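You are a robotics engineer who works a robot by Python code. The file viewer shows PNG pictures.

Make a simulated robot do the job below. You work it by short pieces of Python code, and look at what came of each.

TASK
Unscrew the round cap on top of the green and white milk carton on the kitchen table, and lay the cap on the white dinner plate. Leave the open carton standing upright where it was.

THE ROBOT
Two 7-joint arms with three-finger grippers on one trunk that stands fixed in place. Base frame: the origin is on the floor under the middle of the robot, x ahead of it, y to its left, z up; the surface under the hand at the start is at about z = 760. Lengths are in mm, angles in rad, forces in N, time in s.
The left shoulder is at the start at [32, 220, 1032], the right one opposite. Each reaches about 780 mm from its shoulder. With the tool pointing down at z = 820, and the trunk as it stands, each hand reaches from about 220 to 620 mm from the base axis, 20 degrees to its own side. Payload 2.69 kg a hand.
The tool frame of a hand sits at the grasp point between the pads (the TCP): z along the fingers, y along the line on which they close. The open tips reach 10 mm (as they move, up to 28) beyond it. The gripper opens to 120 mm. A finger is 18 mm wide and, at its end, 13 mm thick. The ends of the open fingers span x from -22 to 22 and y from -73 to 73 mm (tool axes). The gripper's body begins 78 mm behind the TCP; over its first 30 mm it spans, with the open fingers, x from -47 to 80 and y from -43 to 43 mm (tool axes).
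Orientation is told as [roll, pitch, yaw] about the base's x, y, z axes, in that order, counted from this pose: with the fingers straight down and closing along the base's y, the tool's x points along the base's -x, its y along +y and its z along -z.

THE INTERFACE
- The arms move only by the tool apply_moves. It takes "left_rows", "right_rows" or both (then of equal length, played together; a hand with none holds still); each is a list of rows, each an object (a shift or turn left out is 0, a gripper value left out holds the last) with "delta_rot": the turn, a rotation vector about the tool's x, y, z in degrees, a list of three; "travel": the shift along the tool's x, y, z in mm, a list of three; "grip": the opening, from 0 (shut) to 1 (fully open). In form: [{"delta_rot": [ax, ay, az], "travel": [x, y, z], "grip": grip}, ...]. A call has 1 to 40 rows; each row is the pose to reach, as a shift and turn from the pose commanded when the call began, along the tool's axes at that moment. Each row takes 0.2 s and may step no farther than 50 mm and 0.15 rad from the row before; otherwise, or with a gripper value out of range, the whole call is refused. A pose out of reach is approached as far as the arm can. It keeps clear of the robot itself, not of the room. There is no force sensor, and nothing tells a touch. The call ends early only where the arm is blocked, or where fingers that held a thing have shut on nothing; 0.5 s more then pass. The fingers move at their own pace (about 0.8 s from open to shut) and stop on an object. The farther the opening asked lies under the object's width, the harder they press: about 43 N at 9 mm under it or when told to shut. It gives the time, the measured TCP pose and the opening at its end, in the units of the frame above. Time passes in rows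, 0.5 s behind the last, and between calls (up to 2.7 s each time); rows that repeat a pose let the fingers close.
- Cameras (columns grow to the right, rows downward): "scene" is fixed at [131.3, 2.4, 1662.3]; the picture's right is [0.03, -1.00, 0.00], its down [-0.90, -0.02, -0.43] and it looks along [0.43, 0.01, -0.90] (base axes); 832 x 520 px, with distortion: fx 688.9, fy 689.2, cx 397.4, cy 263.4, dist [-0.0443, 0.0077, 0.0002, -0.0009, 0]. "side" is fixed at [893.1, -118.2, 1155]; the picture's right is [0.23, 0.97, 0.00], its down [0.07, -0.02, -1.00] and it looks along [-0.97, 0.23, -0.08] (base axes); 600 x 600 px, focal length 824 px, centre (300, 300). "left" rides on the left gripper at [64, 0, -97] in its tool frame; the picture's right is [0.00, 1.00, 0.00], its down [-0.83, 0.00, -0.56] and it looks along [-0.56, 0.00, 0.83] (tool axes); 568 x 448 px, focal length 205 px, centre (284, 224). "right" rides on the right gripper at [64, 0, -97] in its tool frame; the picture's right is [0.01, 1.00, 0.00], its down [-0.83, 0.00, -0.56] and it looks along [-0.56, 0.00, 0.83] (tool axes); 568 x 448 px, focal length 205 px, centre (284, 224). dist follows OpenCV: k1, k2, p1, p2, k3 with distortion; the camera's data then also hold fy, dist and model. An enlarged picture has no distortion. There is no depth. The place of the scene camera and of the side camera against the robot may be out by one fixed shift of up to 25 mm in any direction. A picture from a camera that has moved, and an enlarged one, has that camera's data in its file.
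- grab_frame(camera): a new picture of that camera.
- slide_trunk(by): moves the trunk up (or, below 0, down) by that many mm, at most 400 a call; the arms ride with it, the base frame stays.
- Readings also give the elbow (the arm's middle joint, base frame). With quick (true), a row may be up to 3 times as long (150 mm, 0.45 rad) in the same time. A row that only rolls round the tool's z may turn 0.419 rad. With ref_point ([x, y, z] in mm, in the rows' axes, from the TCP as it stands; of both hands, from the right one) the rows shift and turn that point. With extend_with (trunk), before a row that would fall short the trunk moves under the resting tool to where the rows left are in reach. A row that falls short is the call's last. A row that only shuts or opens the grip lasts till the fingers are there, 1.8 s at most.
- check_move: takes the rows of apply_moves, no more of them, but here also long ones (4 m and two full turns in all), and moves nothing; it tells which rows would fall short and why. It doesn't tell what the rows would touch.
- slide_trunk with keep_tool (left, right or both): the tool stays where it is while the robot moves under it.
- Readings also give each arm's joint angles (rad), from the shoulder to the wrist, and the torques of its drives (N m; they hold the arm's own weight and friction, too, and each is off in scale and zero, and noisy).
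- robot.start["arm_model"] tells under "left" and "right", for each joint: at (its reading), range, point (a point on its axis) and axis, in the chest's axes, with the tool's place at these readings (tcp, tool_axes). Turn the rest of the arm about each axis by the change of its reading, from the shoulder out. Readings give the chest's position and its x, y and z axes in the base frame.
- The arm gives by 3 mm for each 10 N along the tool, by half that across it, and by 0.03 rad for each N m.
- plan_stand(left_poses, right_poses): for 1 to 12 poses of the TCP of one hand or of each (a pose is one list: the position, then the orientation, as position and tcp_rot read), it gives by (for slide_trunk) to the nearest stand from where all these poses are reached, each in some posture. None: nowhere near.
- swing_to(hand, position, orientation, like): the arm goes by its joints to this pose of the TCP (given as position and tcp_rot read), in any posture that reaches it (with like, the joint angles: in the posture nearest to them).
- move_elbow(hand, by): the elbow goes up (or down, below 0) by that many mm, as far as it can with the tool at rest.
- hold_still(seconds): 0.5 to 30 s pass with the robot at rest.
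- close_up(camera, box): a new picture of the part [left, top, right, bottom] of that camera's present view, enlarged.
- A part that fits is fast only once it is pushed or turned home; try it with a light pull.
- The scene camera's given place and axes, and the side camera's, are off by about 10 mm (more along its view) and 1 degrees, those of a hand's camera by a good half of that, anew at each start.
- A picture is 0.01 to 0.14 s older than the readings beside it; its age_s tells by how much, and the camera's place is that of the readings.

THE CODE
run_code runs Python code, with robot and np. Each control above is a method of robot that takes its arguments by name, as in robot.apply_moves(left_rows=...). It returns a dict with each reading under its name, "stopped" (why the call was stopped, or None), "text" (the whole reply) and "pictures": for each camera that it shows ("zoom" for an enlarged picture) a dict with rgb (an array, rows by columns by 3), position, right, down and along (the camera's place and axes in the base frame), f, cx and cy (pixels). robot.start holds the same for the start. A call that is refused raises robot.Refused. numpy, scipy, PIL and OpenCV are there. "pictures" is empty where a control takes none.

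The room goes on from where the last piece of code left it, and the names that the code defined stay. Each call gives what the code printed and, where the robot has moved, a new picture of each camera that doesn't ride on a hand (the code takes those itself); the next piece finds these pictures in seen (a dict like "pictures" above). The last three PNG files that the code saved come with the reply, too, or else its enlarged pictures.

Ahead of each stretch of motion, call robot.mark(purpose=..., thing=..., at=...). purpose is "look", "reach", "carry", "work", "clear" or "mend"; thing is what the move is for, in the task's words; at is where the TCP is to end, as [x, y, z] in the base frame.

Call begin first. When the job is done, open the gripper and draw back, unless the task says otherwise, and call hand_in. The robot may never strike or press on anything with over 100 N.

Request:
begin()

```text
The code runs in /workdir/runs/start0.
time_s: 0.0
left_position: [358.5, 189.2, 1103.0]
left_tcp_rot: [0.0, -0.002, 0.0]
left_gripper_width: 120.2
left_joint angles: [2.953, 0.604, 1.061, 1.557, -0.747, -1.778, 0.813]
left_joint torques: [9.66, -2.63, 4.92, -3.58, -0.01, -0.11, 0.03]
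left_elbow: [167.1, 366.3, 1249.8]
right_position: [307.7, -153.3, 1157.3]
right_tcp_rot: [-0.001, 0.0, -0.003]
right_gripper_width: 120.2
right_joint angles: [2.96, 0.553, 1.306, 1.517, -0.674, -1.939, 1.014]
right_joint torques: [10.83, -1.43, 3.29, -4.3, 0.01, 0.06, -0.05]
right_elbow: [164.3, -347.9, 1260.5]
trunk travel left (down, up): [-397.0, 41.0]
chest position: [11.9, 1.1, 1038.3]
chest axes: [[0.9506, -0.0004, -0.3105], [0.0004, 1.0, 0.0], [0.3105, -0.0001, 0.9506]]
at 0 s; pictures: scene, side
```

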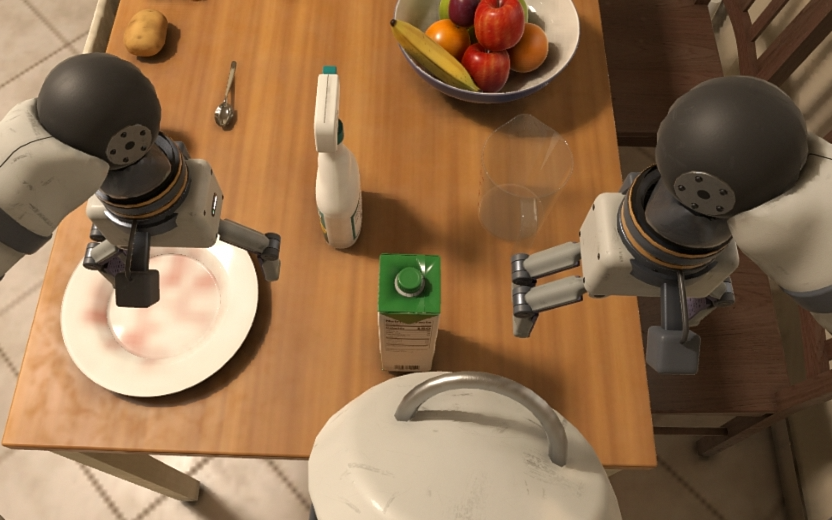

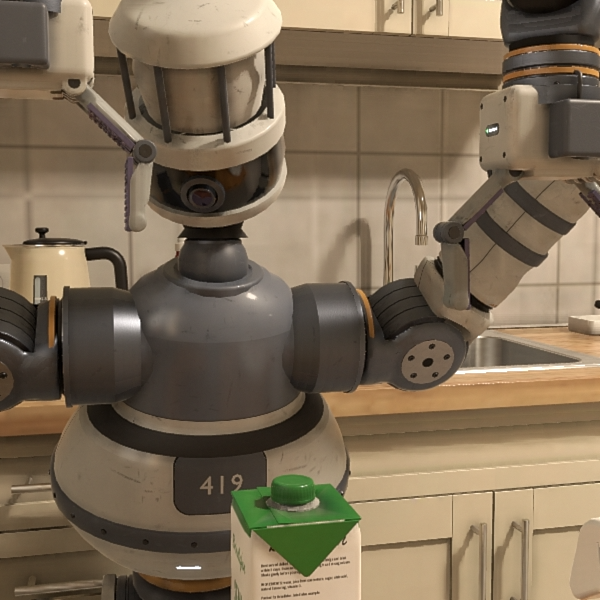

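```python
from PIL import Image
import json
print({k:(v if k not in('pictures','text') else '') for k,v in robot.start.items()})
for c,p in robot.start['pictures'].items():
    print(c,{k:v for k,v in p.items() if k!='rgb'})
z1=robot.close_up(camera='scene',box=[340,230,480,390])
z2=robot.close_up(camera='side',box=[210,450,380,600])
for z in (z1,z2):
    print({k:(v if k!='rgb' else v.shape) for k,v in z['pictures']['zoom'].items()})
```

```text
{'stopped': None, 'text': '', 'time_s': 0.0, 'left_position': [358.5, 189.2, 1103.0], 'left_tcp_rot': [0.0, -0.002, 0.0], 'left_gripper_width': 120.2, 'left_joint angles': [2.953, 0.604, 1.061, 1.557, -0.747, -1.778, 0.813], 'left_joint torques': [9.66, -2.63, 4.92, -3.58, -0.01, -0.11, 0.03], 'left_elbow': [167.1, 366.3, 1249.8], 'right_position': [307.7, -153.3, 1157.3], 'right_tcp_rot': [-0.001, 0.0, -0.003], 'right_gripper_width': 120.2, 'right_joint angles': [2.96, 0.553, 1.306, 1.517, -0.674, -1.939, 1.014], 'right_joint torques': [10.83, -1.43, 3.29, -4.3, 0.01, 0.06, -0.05], 'right_elbow': [164.3, -347.9, 1260.5], 'trunk travel left (down, up)': [-397.0, 41.0], 'chest position': [11.9, 1.1, 1038.3], 'chest axes': [[0.9506, -0.0004, -0.3105], [0.0004, 1.0, 0.0], [0.3105, -0.0001, 0.9506]], 'pictures': '', 'arm_model': {'left': {'at': [2.9524, 0.60301, 1.06029, 1.55736, -0.74718, -1.77762, 0.81402], 'range': [[-1.15192, 2.96706], [-0.40143, 2.56563], [-2.56563, 2.56563], [0.03491, 2.51327], [-2.86234, 2.86234], [-2.00713, 2.00713], [-3.00197, 3.00197]], 'point': [[20.0, 154.2, 0.0], [20.0, 220.2, 0.0], [33.5, 269.8, 70.7], [81.3, 365.0, 246.7], [135.0, 320.2, 304.3], [240.1, 190.3, 378.3], [257.2, 190.2, 326.0]], 'axis': [[0.0, -1.0, 0.0], [-0.9821, 0.0, 0.1881], [-0.1549, -0.5672, -0.8089], [0.8048, 0.4024, -0.4363], [-0.575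, 0.7109, -0.4049], [-0.6905, -0.6872, -0.2259], [-0.3114, 0.0005, 0.9503]], 'slides': [False, False, False, False, False, False, False], 'tcp': [308.7, 190.2, 168.9], 'tool_axes': [[-0.9503, -0.0009, -0.3114], [-0.0007, 1.0, -0.0007], [0.3114, -0.0005, -0.9503]]}, 'right': {'at': [2.96008, 0.55344, 1.30516, 1.51634, -0.67317, -1.93976, 1.01334], 'range': [[-1.15192, 2.96706], [-0.40143, 2.56563], [-2.56563, 2.56563], [0.03491, 2.51327], [-2.86234, 2.86234], [-2.00713, 2.00713], [-3.00197, 3.00197]], 'point': [[20.0, -154.2, 0.0], [20.0, -220.2, 0.0], [33.4, -266.1, 73.1], [74.6, -350.0, 256.4], [109.2, -298.1, 322.1], [174.6, -153.5, 412.8], [191.6, -153.5, 360.5]], 'axis': [[0.0, -1.0, 0.0], [0.9836, 0.0, -0.1806], [0.1536, -0.5256, 0.8368], [-0.9242, 0.2233, 0.3099], [0.3576, 0.7911, 0.4962], [0.8063, -0.5296, 0.2633], [0.3104, 0.0001, -0.9506]], 'slides': [False, False, False, False, False, False, False], 'tcp': [243.0, -153.5, 203.3], 'tool_axes': [[-0.9506, 0.0006, -0.3104], [0.0006, 1.0, 0.0002], [0.3104, 0.0001, -0.9506]]}}}
scene {'position': array([ 131.3,    2.4, 1662.3]), 'right': array([ 0.0266, -0.9996,  0.    ]), 'down': array([-0.901 , -0.024 , -0.4331]), 'along': array([ 0.433 ,  0.0115, -0.9013]), 'f': 688.9, 'cx': 397.4, 'cy': 263.4, 'fy': 689.2, 'dist': array([-0.0443,  0.0077,  0.0002, -0.0009,  0.    ]), 'model': 'radial', 'age_s': 0.103}
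right {'position': array([ 243.1, -152.9, 1252.2]), 'right': array([-0.0038,  1.    ,  0.0011]), 'down': array([0.8315, 0.0026, 0.5555]), 'along': array([ 0.5555,  0.0031, -0.8315]), 'f': 204.6, 'cx': 284.0, 'cy': 224.0, 'age_s': 0.043}
left {'position': array([ 295.3,  190.6, 1198.5]), 'right': array([ 4.8e-03,  1.0e+00, -7.0e-04]), 'down': array([ 0.8311, -0.0036,  0.5561]), 'along': array([ 0.5561, -0.0032, -0.8311]), 'f': 204.6, 'cx': 284.0, 'cy': 224.0, 'age_s': 0.027}
side {'position': array([ 893.1, -118.2, 1155. ]), 'right': array([0.2292, 0.9734, 0.    ]), 'down': array([ 0.0742, -0.0175, -0.9971]), 'along': array([-0.9706,  0.2285, -0.0763]), 'f': 824.2, 'cx': 300.0, 'cy': 300.0, 'age_s': 0.075}
{'position': array([ 131.3,    2.4, 1662.3]), 'right': array([ 0.0266, -0.9996,  0.    ]), 'down': array([-0.901 , -0.024 , -0.4331]), 'along': array([ 0.433 ,  0.0115, -0.9013]), 'f': 2229.2, 'cx': 374.9, 'cy': 108.1, 'age_s': 0.103, 'rgb': (518, 832, 3)}
{'position': array([ 893.1, -118.2, 1155. ]), 'right': array([0.2292, 0.9734, 0.    ]), 'down': array([ 0.0742, -0.0175, -0.9971]), 'along': array([-0.9706,  0.2285, -0.0763]), 'f': 2909.1, 'cx': 317.6, 'cy': -458.8, 'age_s': 0.075, 'rgb': (600, 600, 3)}
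at 0 s; pictures: 002_zoom.png, 003_zoom.png
```

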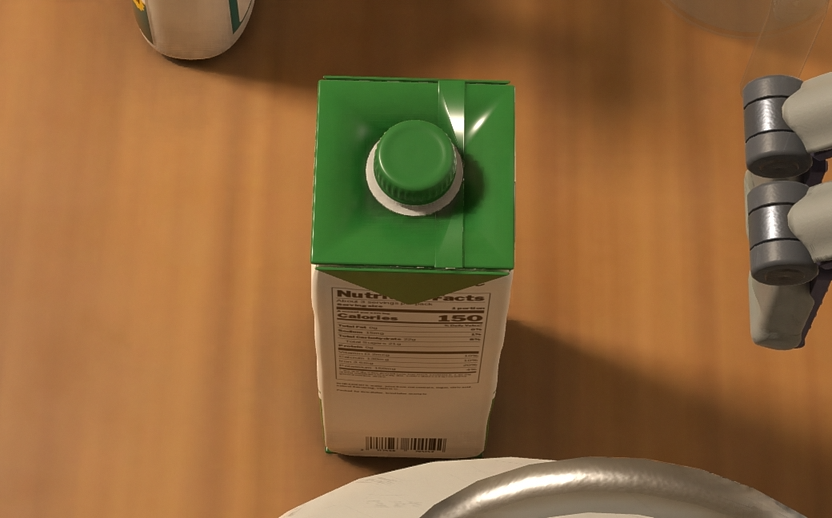

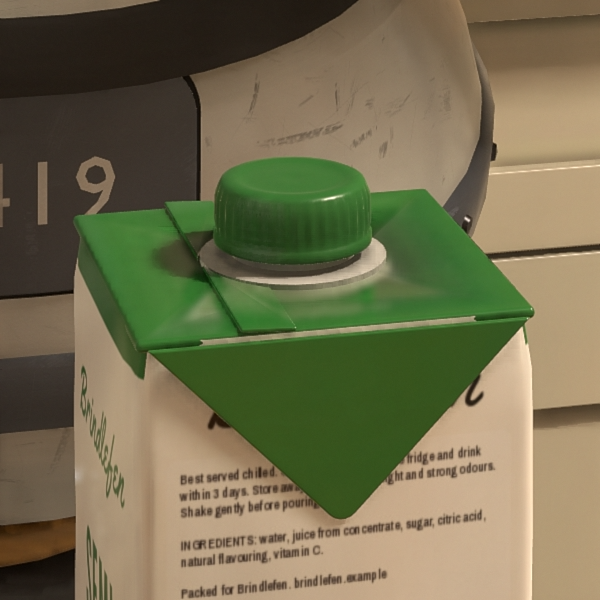

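```python
l0=robot.grab_frame(camera='left')['pictures']['left']
r0=robot.grab_frame(camera='right')['pictures']['right']
for n,p in (('l0',l0),('r0',r0)):
    Image.fromarray(p['rgb']).resize((1136,896),Image.LANCZOS).save(n+'.png')
    print({k:(v if k!='rgb' else v.shape) for k,v in p.items()})
```

```text
{'position': array([ 295.3,  190.6, 1198.5]), 'right': array([ 4.8e-03,  1.0e+00, -7.0e-04]), 'down': array([ 0.8311, -0.0036,  0.5561]), 'along': array([ 0.5561, -0.0032, -0.8311]), 'f': 204.6, 'cx': 284.0, 'cy': 224.0, 'age_s': 0.027, 'rgb': (448, 568, 3)}
{'position': array([ 243.1, -152.9, 1252.2]), 'right': array([-0.0038,  1.    ,  0.0011]), 'down': array([0.8315, 0.0026, 0.5555]), 'along': array([ 0.5555,  0.0031, -0.8315]), 'f': 204.6, 'cx': 284.0, 'cy': 224.0, 'age_s': 0.043, 'rgb': (448, 568, 3)}
at 0 s; pictures: l0.png, r0.png
```

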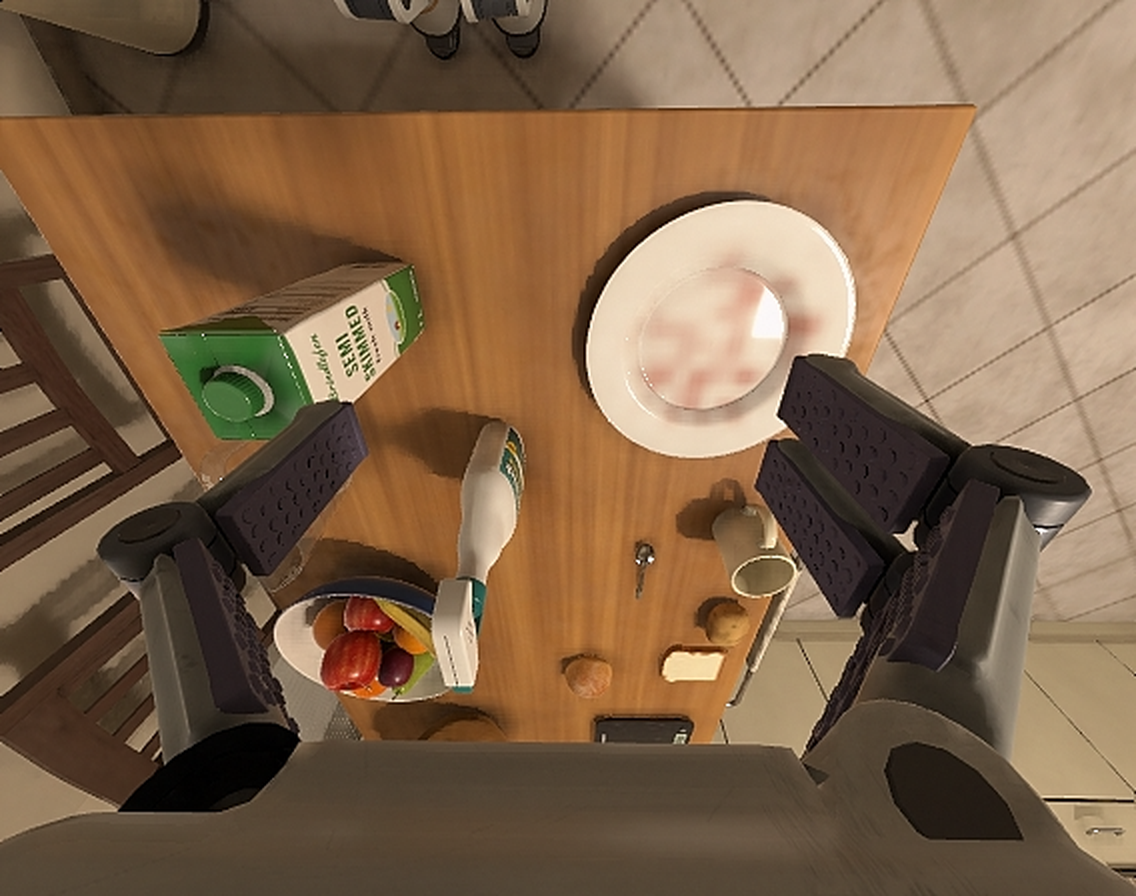

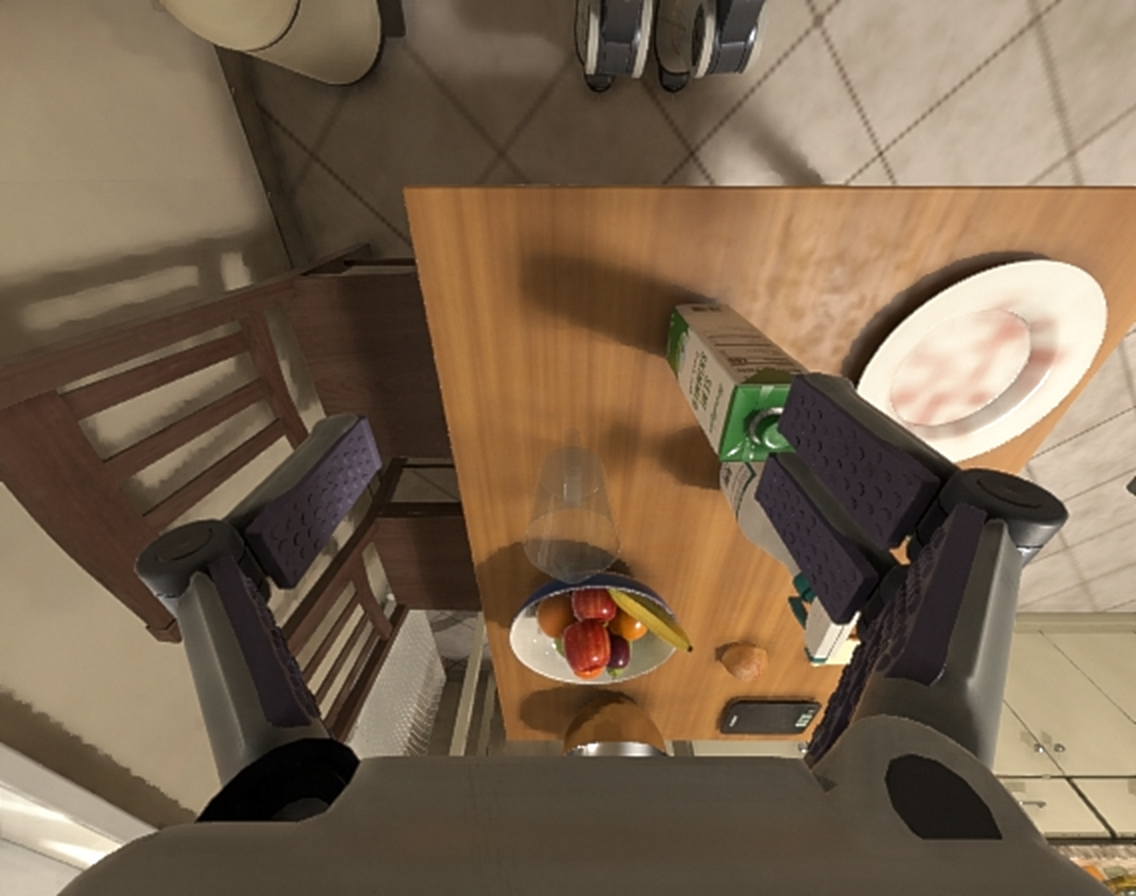

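```python
import cv2
from scipy.spatial.transform import Rotation as Rot
from scipy.optimize import least_squares
def ray(p,u,v):
    if 'dist' in p and p['dist'] is not None:
        K=np.array([[p['f'],0,p['cx']],[0,p['fy'],p['cy']],[0,0,1]])
        x,y=cv2.undistortPoints(np.array([[[u,v]]],float),K,np.array(p['dist']))[0,0]
    else:
        x=(u-p['cx'])/p['f'];y=(v-p['cy'])/p['f']
    d=p['right']*x+p['down']*y+p['along']
    return np.array(p['position']),d/np.linalg.norm(d)
def proj(p,X):
    X=np.atleast_2d(X)-p['position']
    z=X@p['along'];x=X@p['right']/z;y=X@p['down']/z
    if 'dist' in p:
        k1,k2,p1,p2,k3=p['dist'];r2=x*x+y*y;s=1+k1*r2+k2*r2*r2
        x,y=x*s+2*p1*x*y+p2*(r2+2*x*x),y*s+p1*(r2+2*y*y)+2*p2*x*y
    return np.c_[x*p['f']+p['cx'],y*p.get('fy',p['f'])+p['cy']]
def tri(*obs):
    A=np.zeros((3,3));b=np.zeros(3);rs=[]
    for p,u,v in obs:
        o,d=ray(p,u,v);M=np.eye(3)-np.outer(d,d);A+=M;b+=M@o;rs.append((o,M))
    X=np.linalg.solve(A,b)
    return X.round(1),[round(float(np.linalg.norm(M@(X-o))),1) for o,M in rs]
def onz(p,u,v,z):
    o,d=ray(p,u,v);return (o+d*(z-o[2])/d[2]).round(1)
zs=z1['pictures']['zoom'];zd=z2['pictures']['zoom']
sc=robot.start['pictures']['scene'];sd=robot.start['pictures']['side']
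zl=robot.close_up(camera='left',box=[70,115,220,235])['pictures']['zoom']
zr=robot.close_up(camera='right',box=[315,140,435,240])['pictures']['zoom']
Image.fromarray(zl['rgb']).resize((zl['rgb'].shape[1]*2,zl['rgb'].shape[0]*2),Image.LANCZOS).save('zl.png')
Image.fromarray(zr['rgb']).resize((zr['rgb'].shape[1]*2,zr['rgb'].shape[0]*2),Image.LANCZOS).save('zr.png')
print(zl['rgb'].shape,zr['rgb'].shape)
print('cap',tri((zs,415,153),(zd,293,176)))
print('near-left',tri((zs,311,264),(zd,427,190)))
print('near-right',tri((zs,514,269),(zd,76,216)))
print('far-left',tri((zs,319,79),(zd,534,312)))
print('far-right',tri((zs,514,83),(zd,138,346)))
```

```text
(448, 568, 3) (448, 568, 3)
cap (array([ 427. ,   -7.5, 1011.9]), [5.1, 5.1])
near-left (array([393.4,  25. , 997.4]), [5.0, 5.0])
near-right (array([394.3, -39.8, 997. ]), [4.7, 4.7])
far-left (array([459.4,  24.8, 997.2]), [5.2, 5.2])
far-right (array([460.6, -39.9, 996.9]), [4.8, 4.8])
at 0 s; pictures: zl.png, zr.png
```

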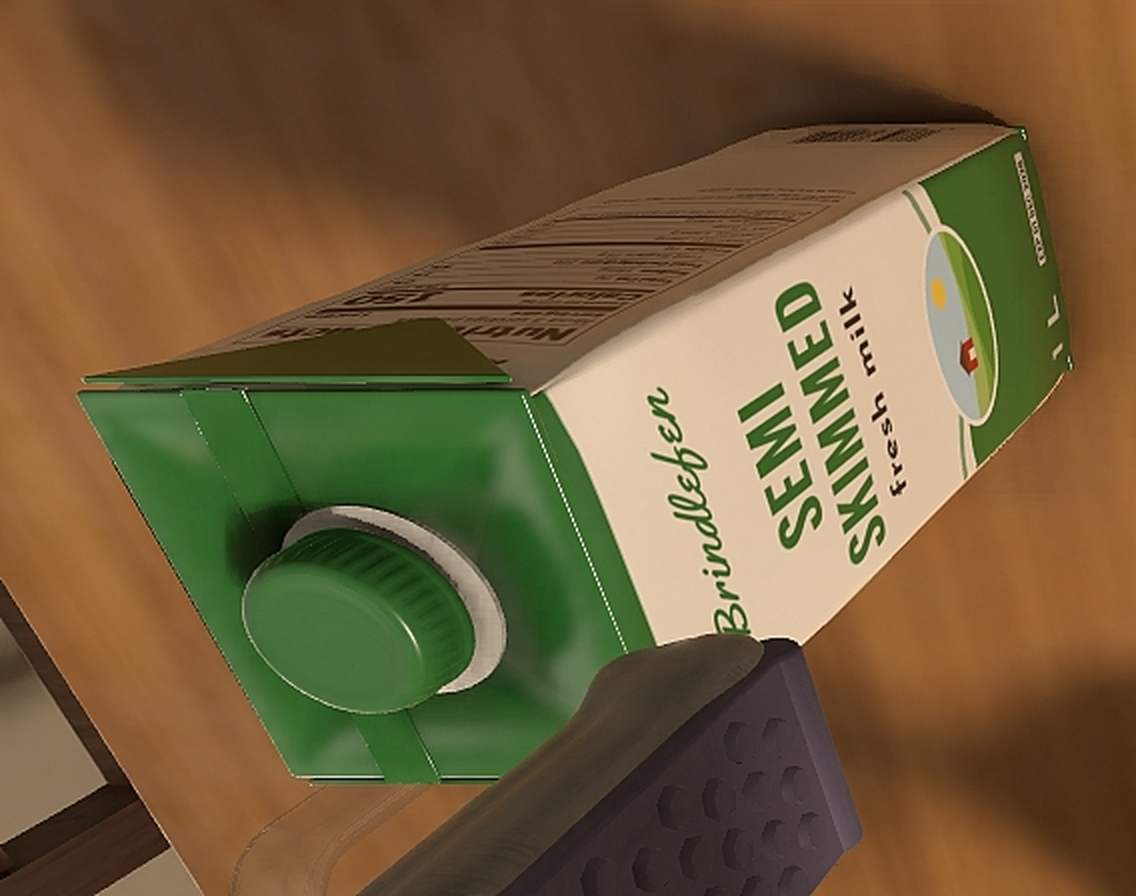

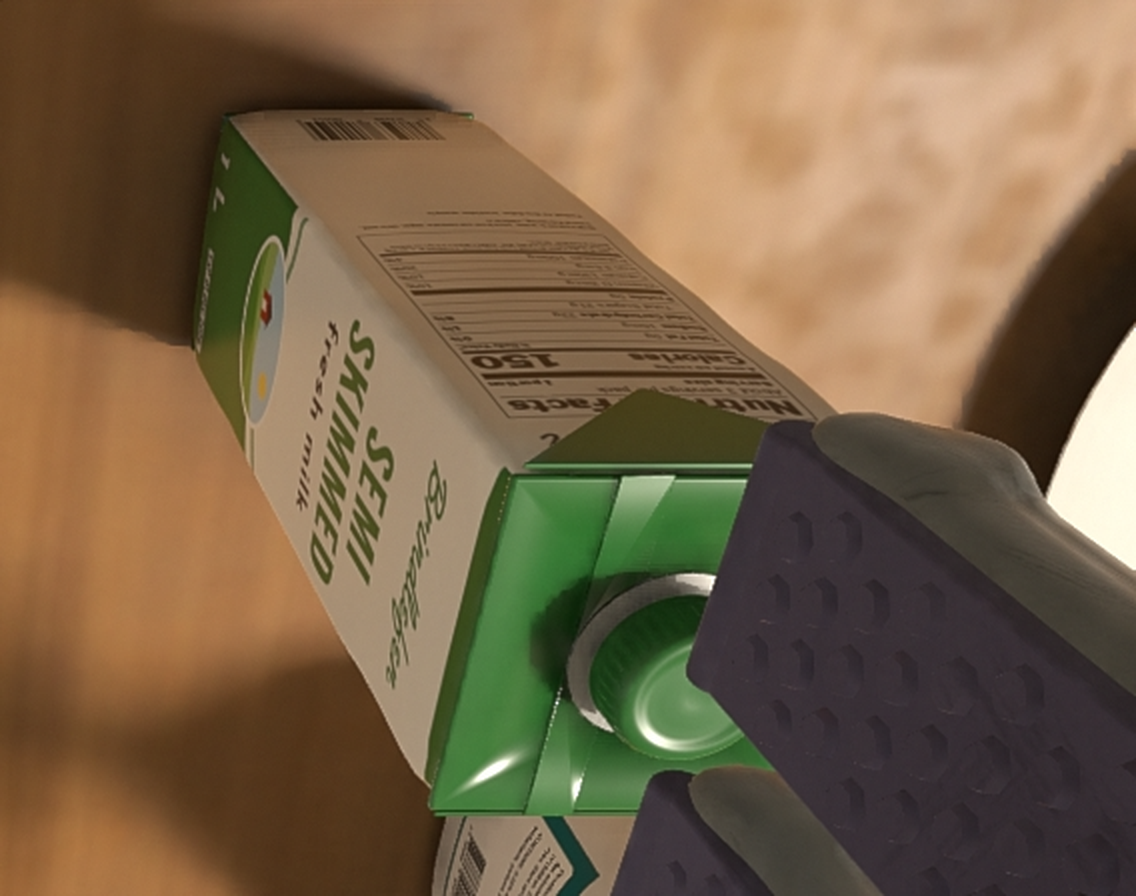

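```python
h=lambda u,v:((u+.5)/2-.5,(v+.5)/2-.5)
print('NR',tri((zl,*h(80,393)),(zr,*h(512,474))))
print('FR',tri((zl,*h(294,776)),(zr,*h(433,812))))
print('cap',tri((zl,*h(330,636)),(zr,*h(690,698))))
print('bNL',tri((zl,*h(1025,128)),(zr,*h(472,115))))
print('bNL',tri((zl,*h(1025,128)),(zr,*h(472,115)),(zs,325,452)))
print(onz(zl,*h(1025,128),760),onz(zr,*h(472,115),760),onz(zs,325,452,760))
print(onz(zl,*h(1073,369),760),onz(zr,*h(226,115),760),onz(zr,*h(193,349),760),onz(zs,487,456,760))
print('table corner L',tri((l0,*h(975,104)),(sc,2,444)),onz(l0,*h(975,104),760),onz(sc,2,444,760))
print('table corner R',tri((r0,*h(405,187)),(sc,656,465)),onz(r0,*h(405,187),760),onz(sc,656,465,760))
a=robot.close_up(camera='scene',box=[40,190,300,410])['pictures']['zoom']
b=robot.close_up(camera='scene',box=[460,100,760,380])['pictures']['zoom']
c=robot.close_up(camera='side',box=[400,60,600,340])['pictures']['zoom']
```

```text
NR (array([367.5, -30.2, 982.3]), [1.4, 1.4])
FR (array([432.5, -29.8, 983.8]), [1.8, 1.8])
cap (array([399.7,   1.2, 997.3]), [2.0, 2.0])
bNL (array([369.1,  36. , 761.6]), [0.7, 0.7])
bNL (array([378.2,  33.9, 771.4]), [12.3, 10.7, 22.4])
[368.7  35.5 760. ] [370.2  36.6 760. ] [404.8  30.5 760. ]
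[433.1  35.5 760. ] [370.4 -27.9 760. ] [434.7 -27.7 760. ] [404.8 -37.2 760. ]
table corner L (array([264.3, 450. , 872.2]), [9.1, 9.1]) [248.5 525.6 760. ] [289. 524. 760.]
table corner R (array([ 248.8, -245.6,  978.7]), [1.0, 1.0]) [ 253.7 -318.   760. ] [ 286.3 -326.3  760. ]
at 0 s; pictures: 008_zoom.png, 009_zoom.png, 010_zoom.png
```

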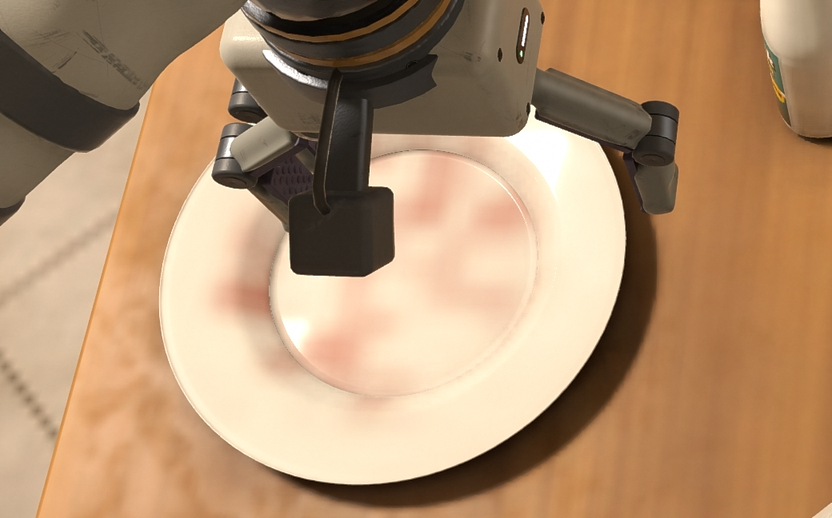

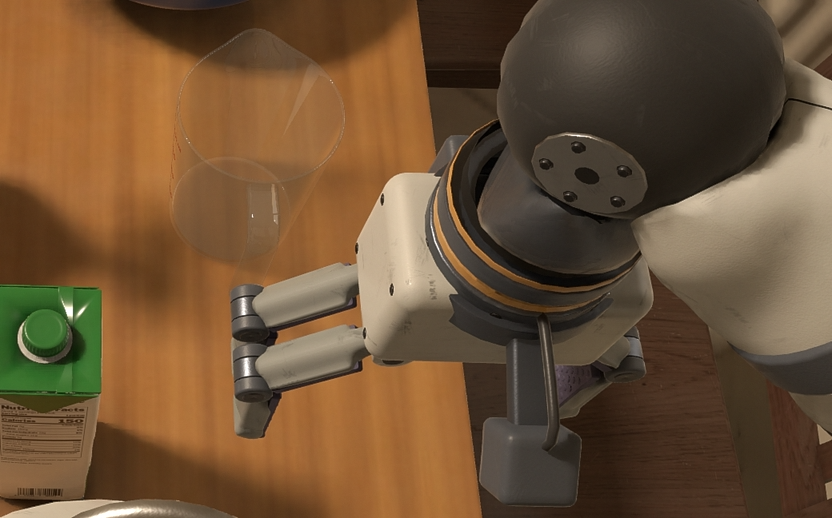

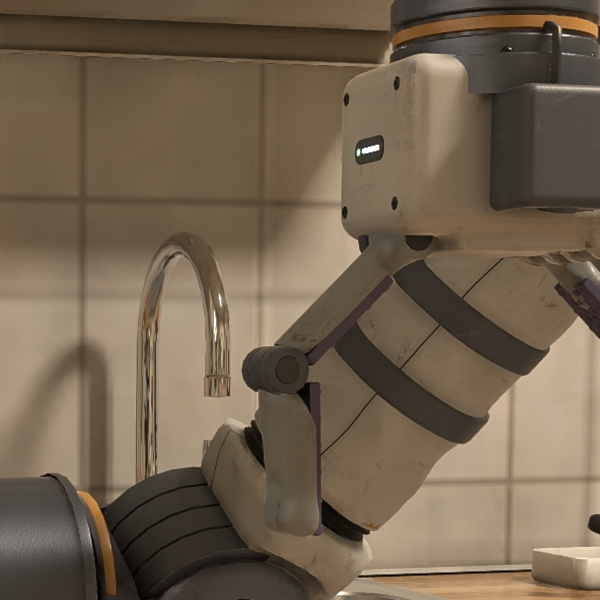

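```python
print('left single tip (expect 358.5,123,1093)',tri((a,657,207),(c,295,533)))
cams={'sc':[sc,zs,a,b],'sd':[sd,zd,c],'l':[l0,zl],'r':[r0,zr]}
names=list(cams)
def adj(p,e):
    q=dict(p);R=Rot.from_rotvec(e[3:]).as_matrix()
    q['position']=p['position']+e[:3]
    for k in('right','down','along'):q[k]=R@p[k]
    return q
obs={
'cap':[('sc',zs,415,153),('sd',zd,293,176),('l',zl,*h(330,636)),('r',zr,*h(690,698))],
'NL':[('sc',zs,311,264),('sd',zd,427,190),('l',zl,*h(527,391))],
'NR':[('sc',zs,514,269),('sd',zd,76,216),('l',zl,*h(80,393)),('r',zr,*h(512,474))],
'FL':[('sc',zs,319,79),('sd',zd,534,312)],
'FR':[('sc',zs,514,83),('sd',zd,138,346),('l',zl,*h(294,776)),('r',zr,*h(433,812))],
'bNL':[('l',zl,*h(1025,128)),('r',zr,*h(472,115)),('sc',zs,325,452)],
'bNR':[('r',zr,*h(226,115)),('sc',zs,487,456)],
'tL':[('l',l0,*h(975,104)),('sc',sc,2,444)],
'tR':[('r',r0,*h(405,187)),('sc',sc,656,465)],
'tip':[('sc',a,657,207),('sd',c,295,533)],
}
keys=list(obs)
def res(x):
    E={n:x[6*i:6*i+6] for i,n in enumerate(names)};S=x[24:27];P=x[27:].reshape(-1,3);r=[]
    for k,X in zip(keys,P):
        for n,p,u,v in obs[k]: r+=list((proj(adj(p,E[n]),X)[0]-[u,v])/(3 if k in('tip','cap') else 1.5))
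        if k in('bNL','bNR','tL','tR'): r.append((X[2]-760)/2)
        if k=='tip': r+=list((X-[358.5,123,1094])/3)
    for n in names:
        if n in('sc','sd'): r+=list((E[n][:3]-S)/8)+list(E[n][3:]/0.012)
        else: r+=list(E[n][:3]/4)+list(E[n][3:]/0.007)
    r+=list(S/14)
    return np.array(r)
x0=np.r_[np.zeros(27),np.concatenate([tri(*[o[1:] for o in obs[k]])[0] if k[0]!='t' or k=='tip' else onz(*obs[k][0][1:],760) for k in keys])]
s=least_squares(res,x0,x_scale='jac')
E={n:s.x[6*i:6*i+6] for i,n in enumerate(names)}
for n in E:print(n,E[n][:3].round(1),np.degrees(E[n][3:]).round(2))
for k,X in zip(keys,s.x[27:].reshape(-1,3)):print(k,X.round(1))
print(s.cost)
SC=lambda p:adj(p,E['sc']);SD=lambda p:adj(p,E['sd']);L0=adj(l0,E['l']);R0=adj(r0,E['r'])
print('jug rim',tri((SC(b),261,115),(R0,*h(572,542))),'base',onz(SC(b),230,207,760))
print('jug handle',tri((adj(zl,E['l']),*h(245,850)),(R0,*h(574,470))),onz(R0,*h(574,432),800),onz(SC(b),265,255,860))
print('spray top',tri((SC(sc),327,75),(L0,*h(458,685))),tri((SC(sc),326,150),(L0,*h(452,585))))
print('plate inner',tri((SC(a),403,272),(L0,*h(713,338)),(R0,*h(962,367))),onz(L0,*h(713,338),765),onz(SC(a),403,272,765))
```

```text
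left single tip (expect 358.5,123,1093) (array([ 378.1,  116.6, 1108. ]), [4.1, 4.1])
sc [-18.6  -1.4  -4.1] [0.22 0.81 0.2 ]
sd [-16.3   9.7  -4.2] [ 0.05 -1.    0.03]
l [3.6 0.6 1.1] [-0.26  0.08 -0.05]
r [ 0.  -2.7 -0.5] [-0.15 -0.06 -0.2 ]
cap [403.   -1.  996.2]
NL [370.1  32.3 981.1]
NR [370.2 -33.4 980.9]
FL [436.2  32.2 981.6]
FR [436.4 -33.3 981.5]
bNL [371.7  32.9 758.4]
bNR [370.8 -33.5 761.2]
tL [253.4 523.8 760.6]
tR [ 254.4 -321.4  760.1]
tip [ 357.1  124.  1093.2]
9.945017917699941
jug rim (array([ 617.3, -151.5,  898.6]), [0.2, 0.2]) base [ 619.4 -149.3  760. ]
jug handle (array([ 514.5, -150. ,  890.1]), [0.7, 0.7]) [ 519.8 -149.   800. ] [ 524.6 -156.   860. ]
spray top (array([ 638.8,  100.1, 1032.4]), [0.5, 0.5]) (array([560.1,  99.2, 996.8]), [0.0, 0.0])
plate inner (array([448.7, 344.2, 761.6]), [4.3, 2.1, 2.5]) [445.7 344.1 765. ] [451.8 342.2 765. ]
at 0 s; pictures: none, as the robot has not moved
```

```python
from scipy.spatial.transform import Slerp
RD=np.diag([-1.,1,-1])
def Rrpy(r): return Rot.from_euler('xyz',r).as_matrix()@RD
def Ryaw(deg): return Rrpy([0,0,np.radians(deg)])
def rpy(R): return Rot.from_matrix(R@RD).as_euler('xyz')
st=robot.start
cmd={hd:(np.array(st[hd+'_position'],float),Rrpy(st[hd+'_tcp_rot'])) for hd in('left','right')}
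def rows(hd,path):
    p0,R0_=cmd[hd];out=[]
    for p,R,g in path:
        d={'travel':(R0_.T@(np.array(p)-p0)).round(3).tolist(),'delta_rot':np.degrees(Rot.from_matrix(R0_.T@R).as_rotvec()).round(3).tolist()}
        if g is not None:d['grip']=float(g)
        out.append(d)
    return out
def show(r):
    print(r['text'])
def go(left=None,right=None,check=False,**kw):
    a_={}
    if left:a_['left_rows']=rows('left',left)
    if right:a_['right_rows']=rows('right',right)
    if check:
        r=robot.check_move(**a_);print(r['text']);return r
    r=robot.apply_moves(**a_,**kw)
    for hd,pa in(('left',left),('right',right)):
        if pa: cmd[hd]=(np.array(pa[-1][0],float),pa[-1][1])
    print(r['text']);return r
def ease(n,ramp=0.2):
    t=(np.arange(n)+.5)/n;v=np.minimum(1,np.minimum(t,1-t)/ramp);return np.cumsum(v)/v.sum()
def Rside(th): return Rot.from_euler('x',th,degrees=True).as_matrix()@Ryaw(-90)
print(Rside(90).round(2))
def bez(P,s):
    P=[np.array(p,float) for p in P]
    while len(P)>1:P=[(1-s)*x+s*y for x,y in zip(P,P[1:])]
    return P[0]
def rpath(n,th=88):
    sl=Slerp([0,1],Rot.from_matrix([cmd['right'][1],Rside(th)]))
    return [(bez([cmd['right'][0],[370,-170,1040],[403,-150,905],[403,-85,903]],s),sl(s).as_matrix(),1-0.15*s) for s in ease(n)]
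go(right=rpath(22),check=True)
def lpath(n,yaw,z=1050):
    return [(bez([cmd['left'][0],[403,10,1100],[403,0,z]],s),Ryaw(yaw*s),1-0.6*s) for s in ease(n)]
for yaw in(-180,-210,-240,-260):
    print(yaw);go(left=lpath(38,yaw),check=True)
```

```text
[[-0.  1.  0.]
 [ 0.  0.  1.]
 [ 1.  0. -0.]]
every row is in reach
-180
every row is in reach
-210
left hand would fall short: row 30, 31, 32, 33, 34, 35, 36, 37, 38 (row 30: joint 1, 7 at its end (1 is at the shoulder); short by 3.0 mm and 0.768 rad; another posture of the arm reaches the last pose; with extend_with the robot looks for a place from which the rows are in reach)
-240
left hand would fall short: row 27, 28, 29, 30, 31, 32 (row 27: joint 1, 7 at its end (1 is at the shoulder); short by 2.0 mm and 0.75 rad; another posture of the arm reaches the last pose; with extend_with the robot looks for a place from which the rows are in reach)
-260
left hand would fall short: row 25, 26, 27, 28, 29, 30 (row 25: joint 1, 7 at its end (1 is at the shoulder); short by 1.0 mm and 0.803 rad; another posture of the arm reaches the last pose; with extend_with the robot looks for a place from which the rows are in reach)
at 0 s; pictures: scene, side
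```

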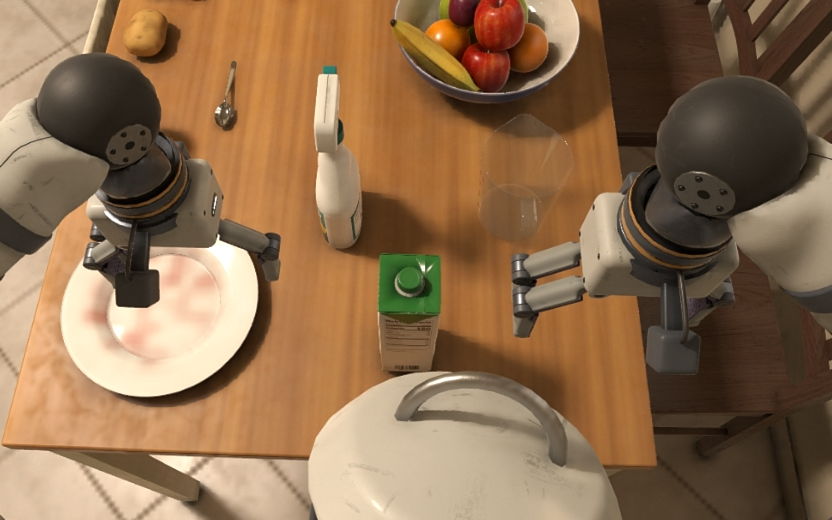

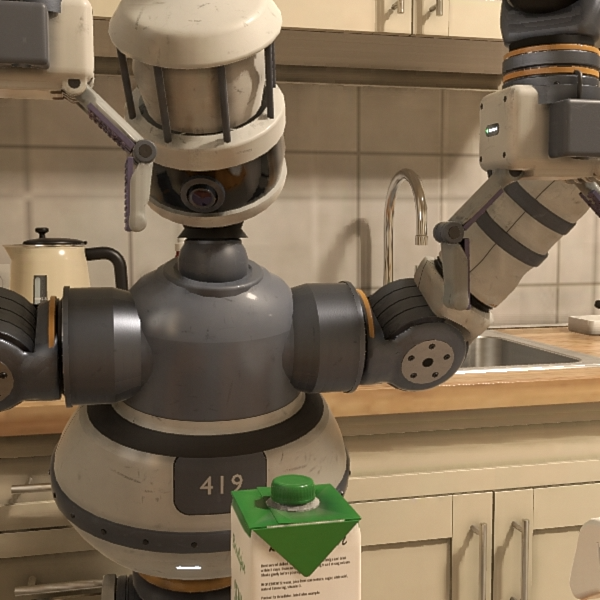

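```python
def rows(hd,path):
    p0,R0_=cmd[hd];out=[];prev=np.zeros(3)
    for p,R,g in path:
        rv=Rot.from_matrix(R0_.T@R).as_rotvec();n=np.linalg.norm(rv)
        if n>1e-9: rv=min([rv/n*(n+2*np.pi*k) for k in(-1,0,1)],key=lambda w:np.linalg.norm(w-prev))
        prev=rv
        d={'travel':(R0_.T@(np.array(p)-p0)).round(3).tolist(),'delta_rot':np.degrees(rv).round(3).tolist()}
        if g is not None:d['grip']=float(g)
        out.append(d)
    return out
for yaw in(-180,-190,-200,-210,-230):
    print(yaw);go(left=lpath(38,yaw,1012),check=True)
print('turn')
for y0,y1 in((-180,150),(-180,180)):
    go(left=lpath(24,y0,1012)+[([403,0,1012],Ryaw(y),None) for y in np.linspace(y0,y1,17)[1:]],check=True)
go(right=rpath(22)+[([403,-12,900],Rside(88),None)],check=True)
```

```text
-180
every row is in reach
-190
every row is in reach
-200
every row is in reach
-210
every row is in reach
-230
every row is in reach
turn
left hand would fall short: row 40 (row 40: joint 1, 7 at its end (1 is at the shoulder); short by 2.0 mm and 0.244 rad; another posture of the arm reaches the last pose; with extend_with the robot looks for a place from which the rows are in reach)
left hand would fall short: row 39, 40 (row 39: joint 1, 7 at its end (1 is at the shoulder); short by 1.0 mm and 0.384 rad; another posture of the arm reaches the last pose; with extend_with the robot looks for a place from which the rows are in reach)
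every row is in reach
at 0 s; pictures: scene, side
```

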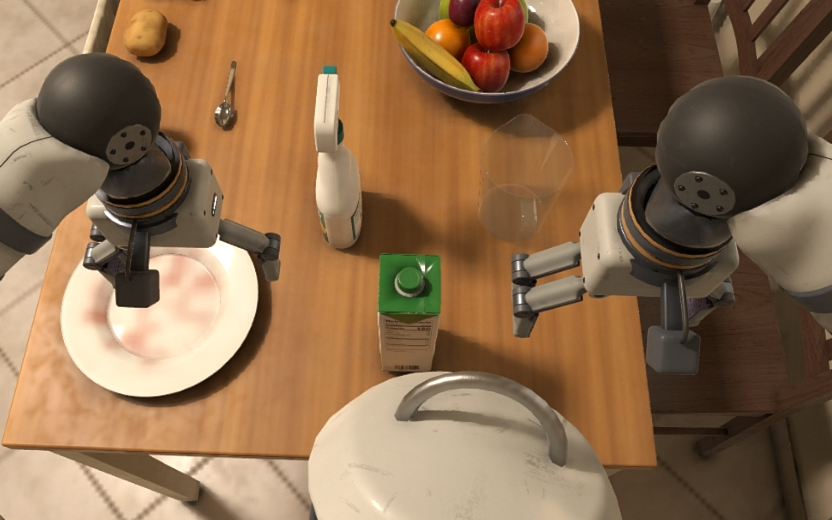

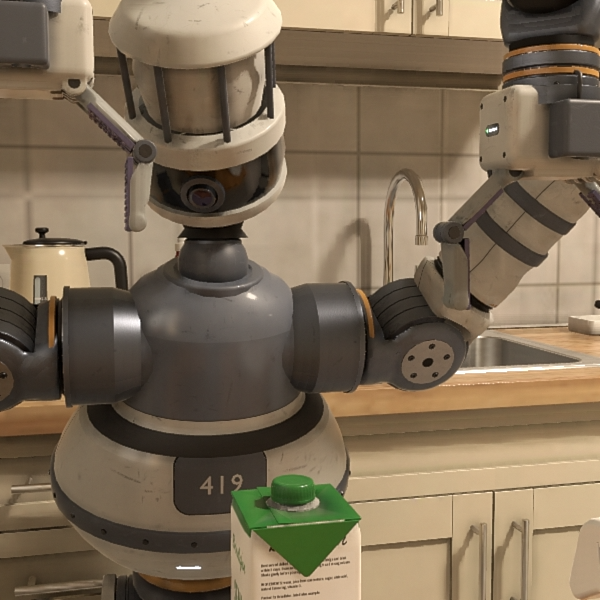

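```python
robot.mark(purpose='reach',thing='milk carton (right hand) and its cap (left hand)',at=[403,0,1042])
r=go(left=lpath(31,-205,1042),right=rpath(31))
def snap(cam,name,box=None,k=2):
    p=(robot.close_up(camera=cam,box=box)['pictures']['zoom'] if box else robot.grab_frame(camera=cam)['pictures'][cam])
    Image.fromarray(p['rgb']).resize((p['rgb'].shape[1]*k,p['rgb'].shape[0]*k),Image.LANCZOS).save(name+'.png');return p
l1=snap('left','l1');r1=snap('right','r1');d1=snap('side','d1',[190,360,400,570]);rd1=r
```

```text
time_s: 7.0
left_position: [403.4, 1.5, 1043.2]
left_tcp_rot: [0.0, -0.003, 2.709]
left_gripper_width: 48.4
left_joint angles: [2.452, 0.126, 1.548, 1.234, -1.044, -1.796, -2.412]
left_joint torques: [13.39, 2.82, 5.7, -2.35, -0.01, -0.03, 0.04]
left_elbow: [278.4, 231.0, 1188.1]
right_position: [403.2, -85.1, 902.9]
right_tcp_rot: [0.054, 1.533, -1.515]
right_gripper_width: 103.9
right_joint angles: [1.871, 1.021, 1.164, 1.766, 0.229, -0.866, 1.056]
right_joint torques: [14.89, -0.48, 5.85, 1.11, 0.65, -0.72, -0.06]
right_elbow: [205.2, -453.7, 1020.2]
left joints allow a turn about the tool's z of: [0.698, -5.934]
right joints allow a turn about the tool's z of: [2.618, -4.712]
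trunk travel left (down, up): [-397.0, 41.0]
chest position: [11.6, 1.1, 1038.8]
chest axes: [[0.9511, 0.0, -0.3088], [0.0, 1.0, 0.0], [0.3088, 0.0, 0.9511]]
at 7 s; pictures: scene, side, l1.png, r1.png, d1.png
```

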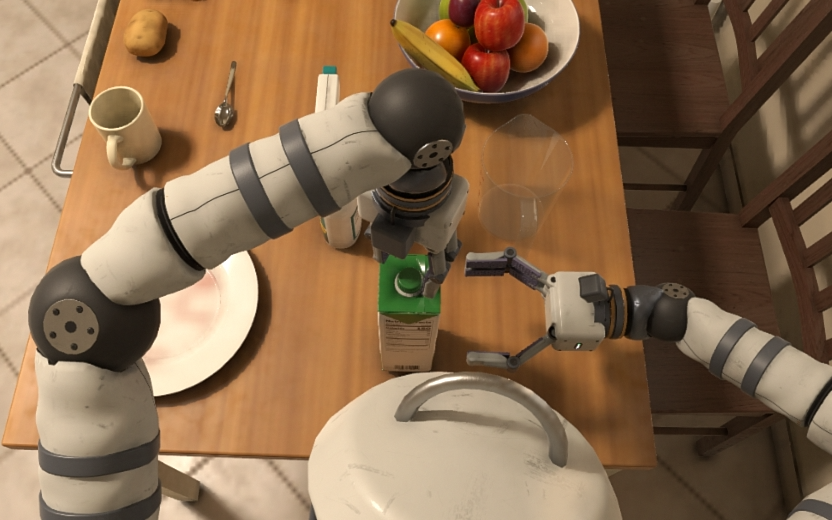

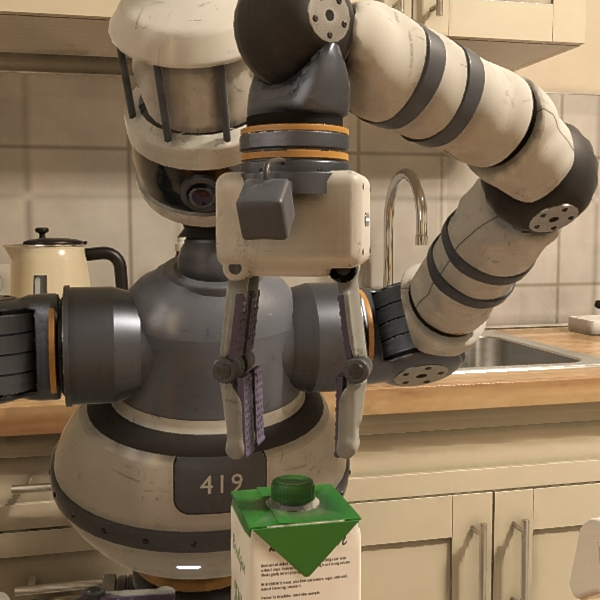

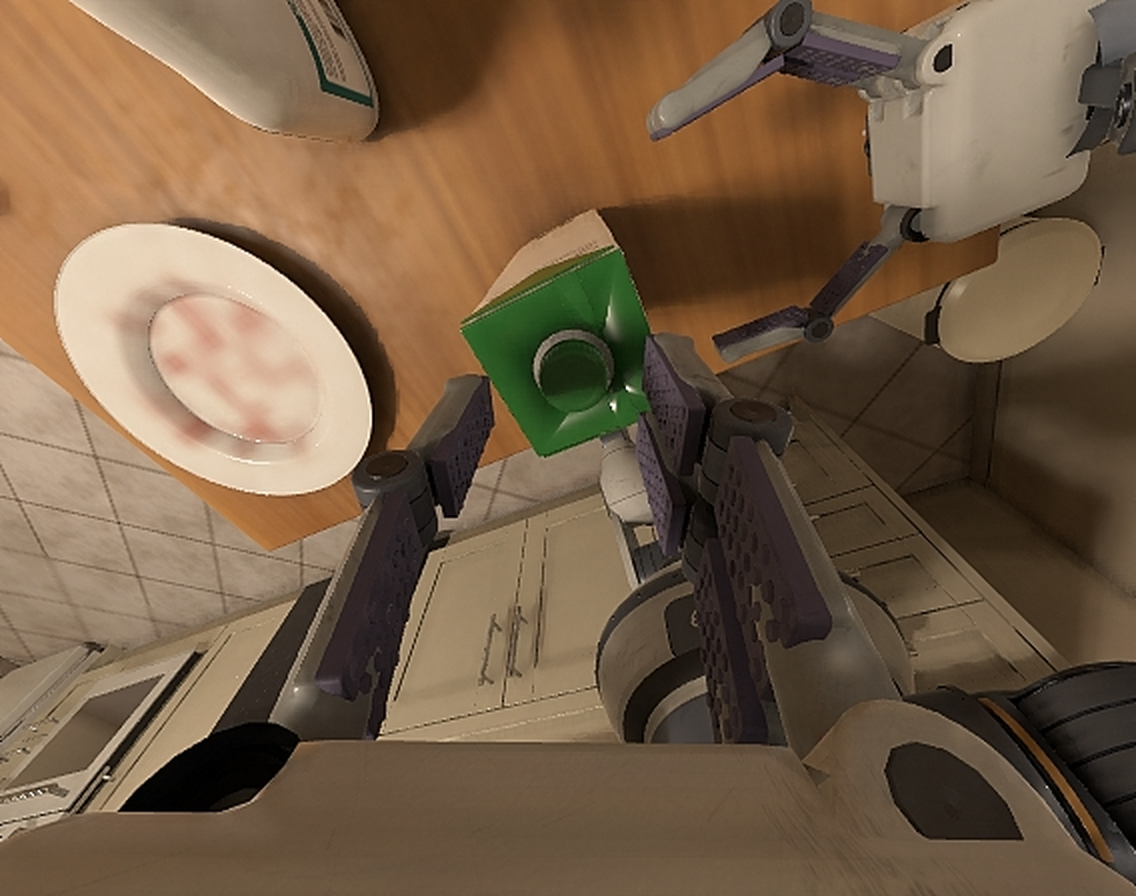

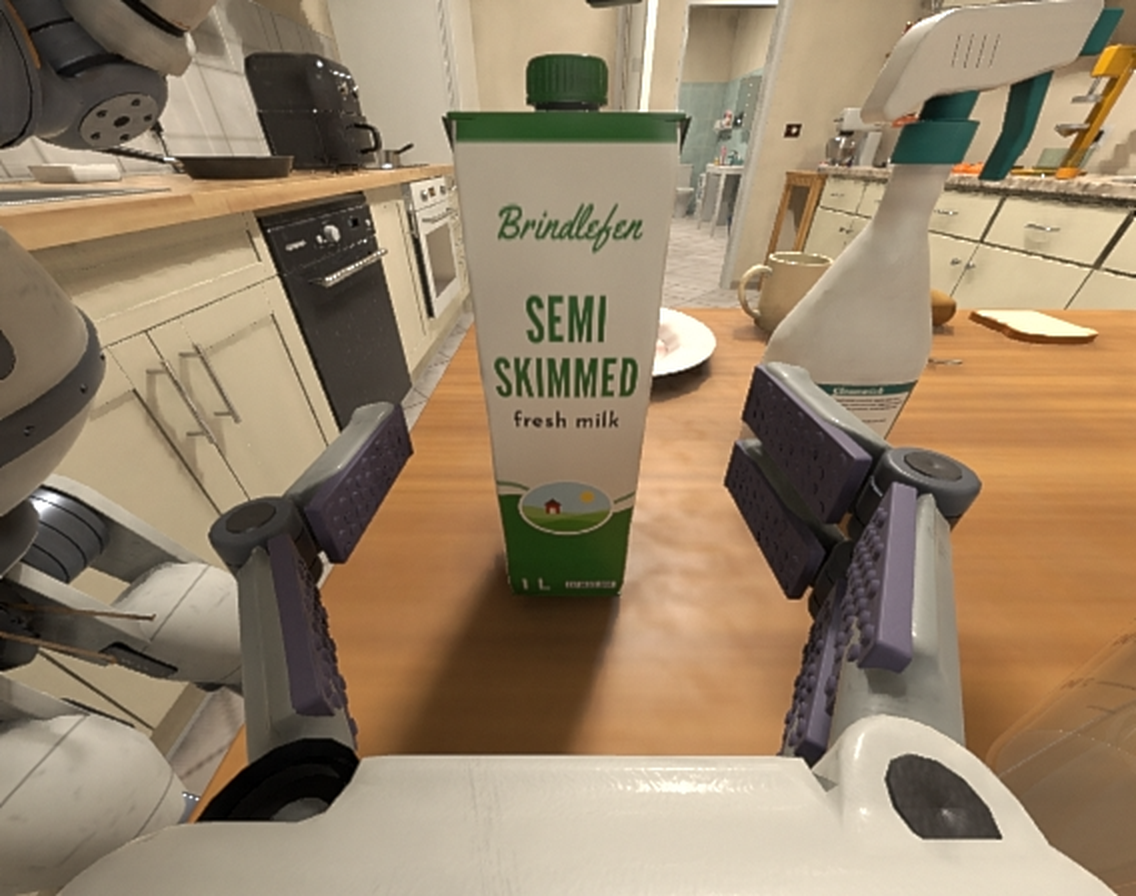

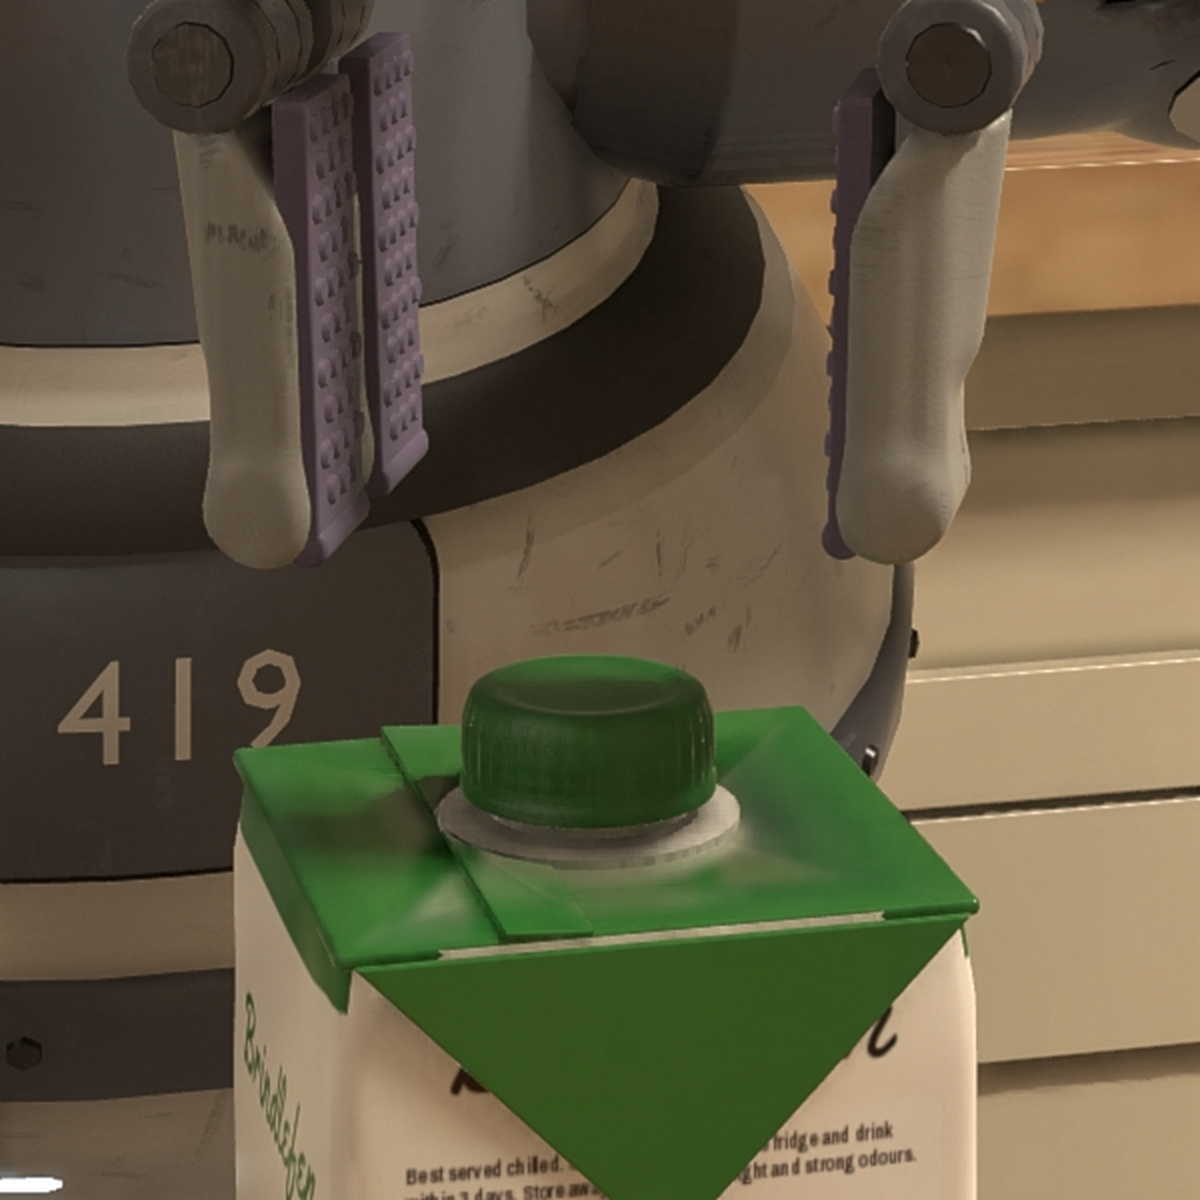

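```python
l1z=snap('left','l1z',[200,110,370,290]);r1z=snap('right','r1z',[210,0,360,100]);s1z=snap('scene','s1z',[360,220,560,390],k=1)
```

```text
at 7 s; pictures: l1z.png, r1z.png, s1z.png
```

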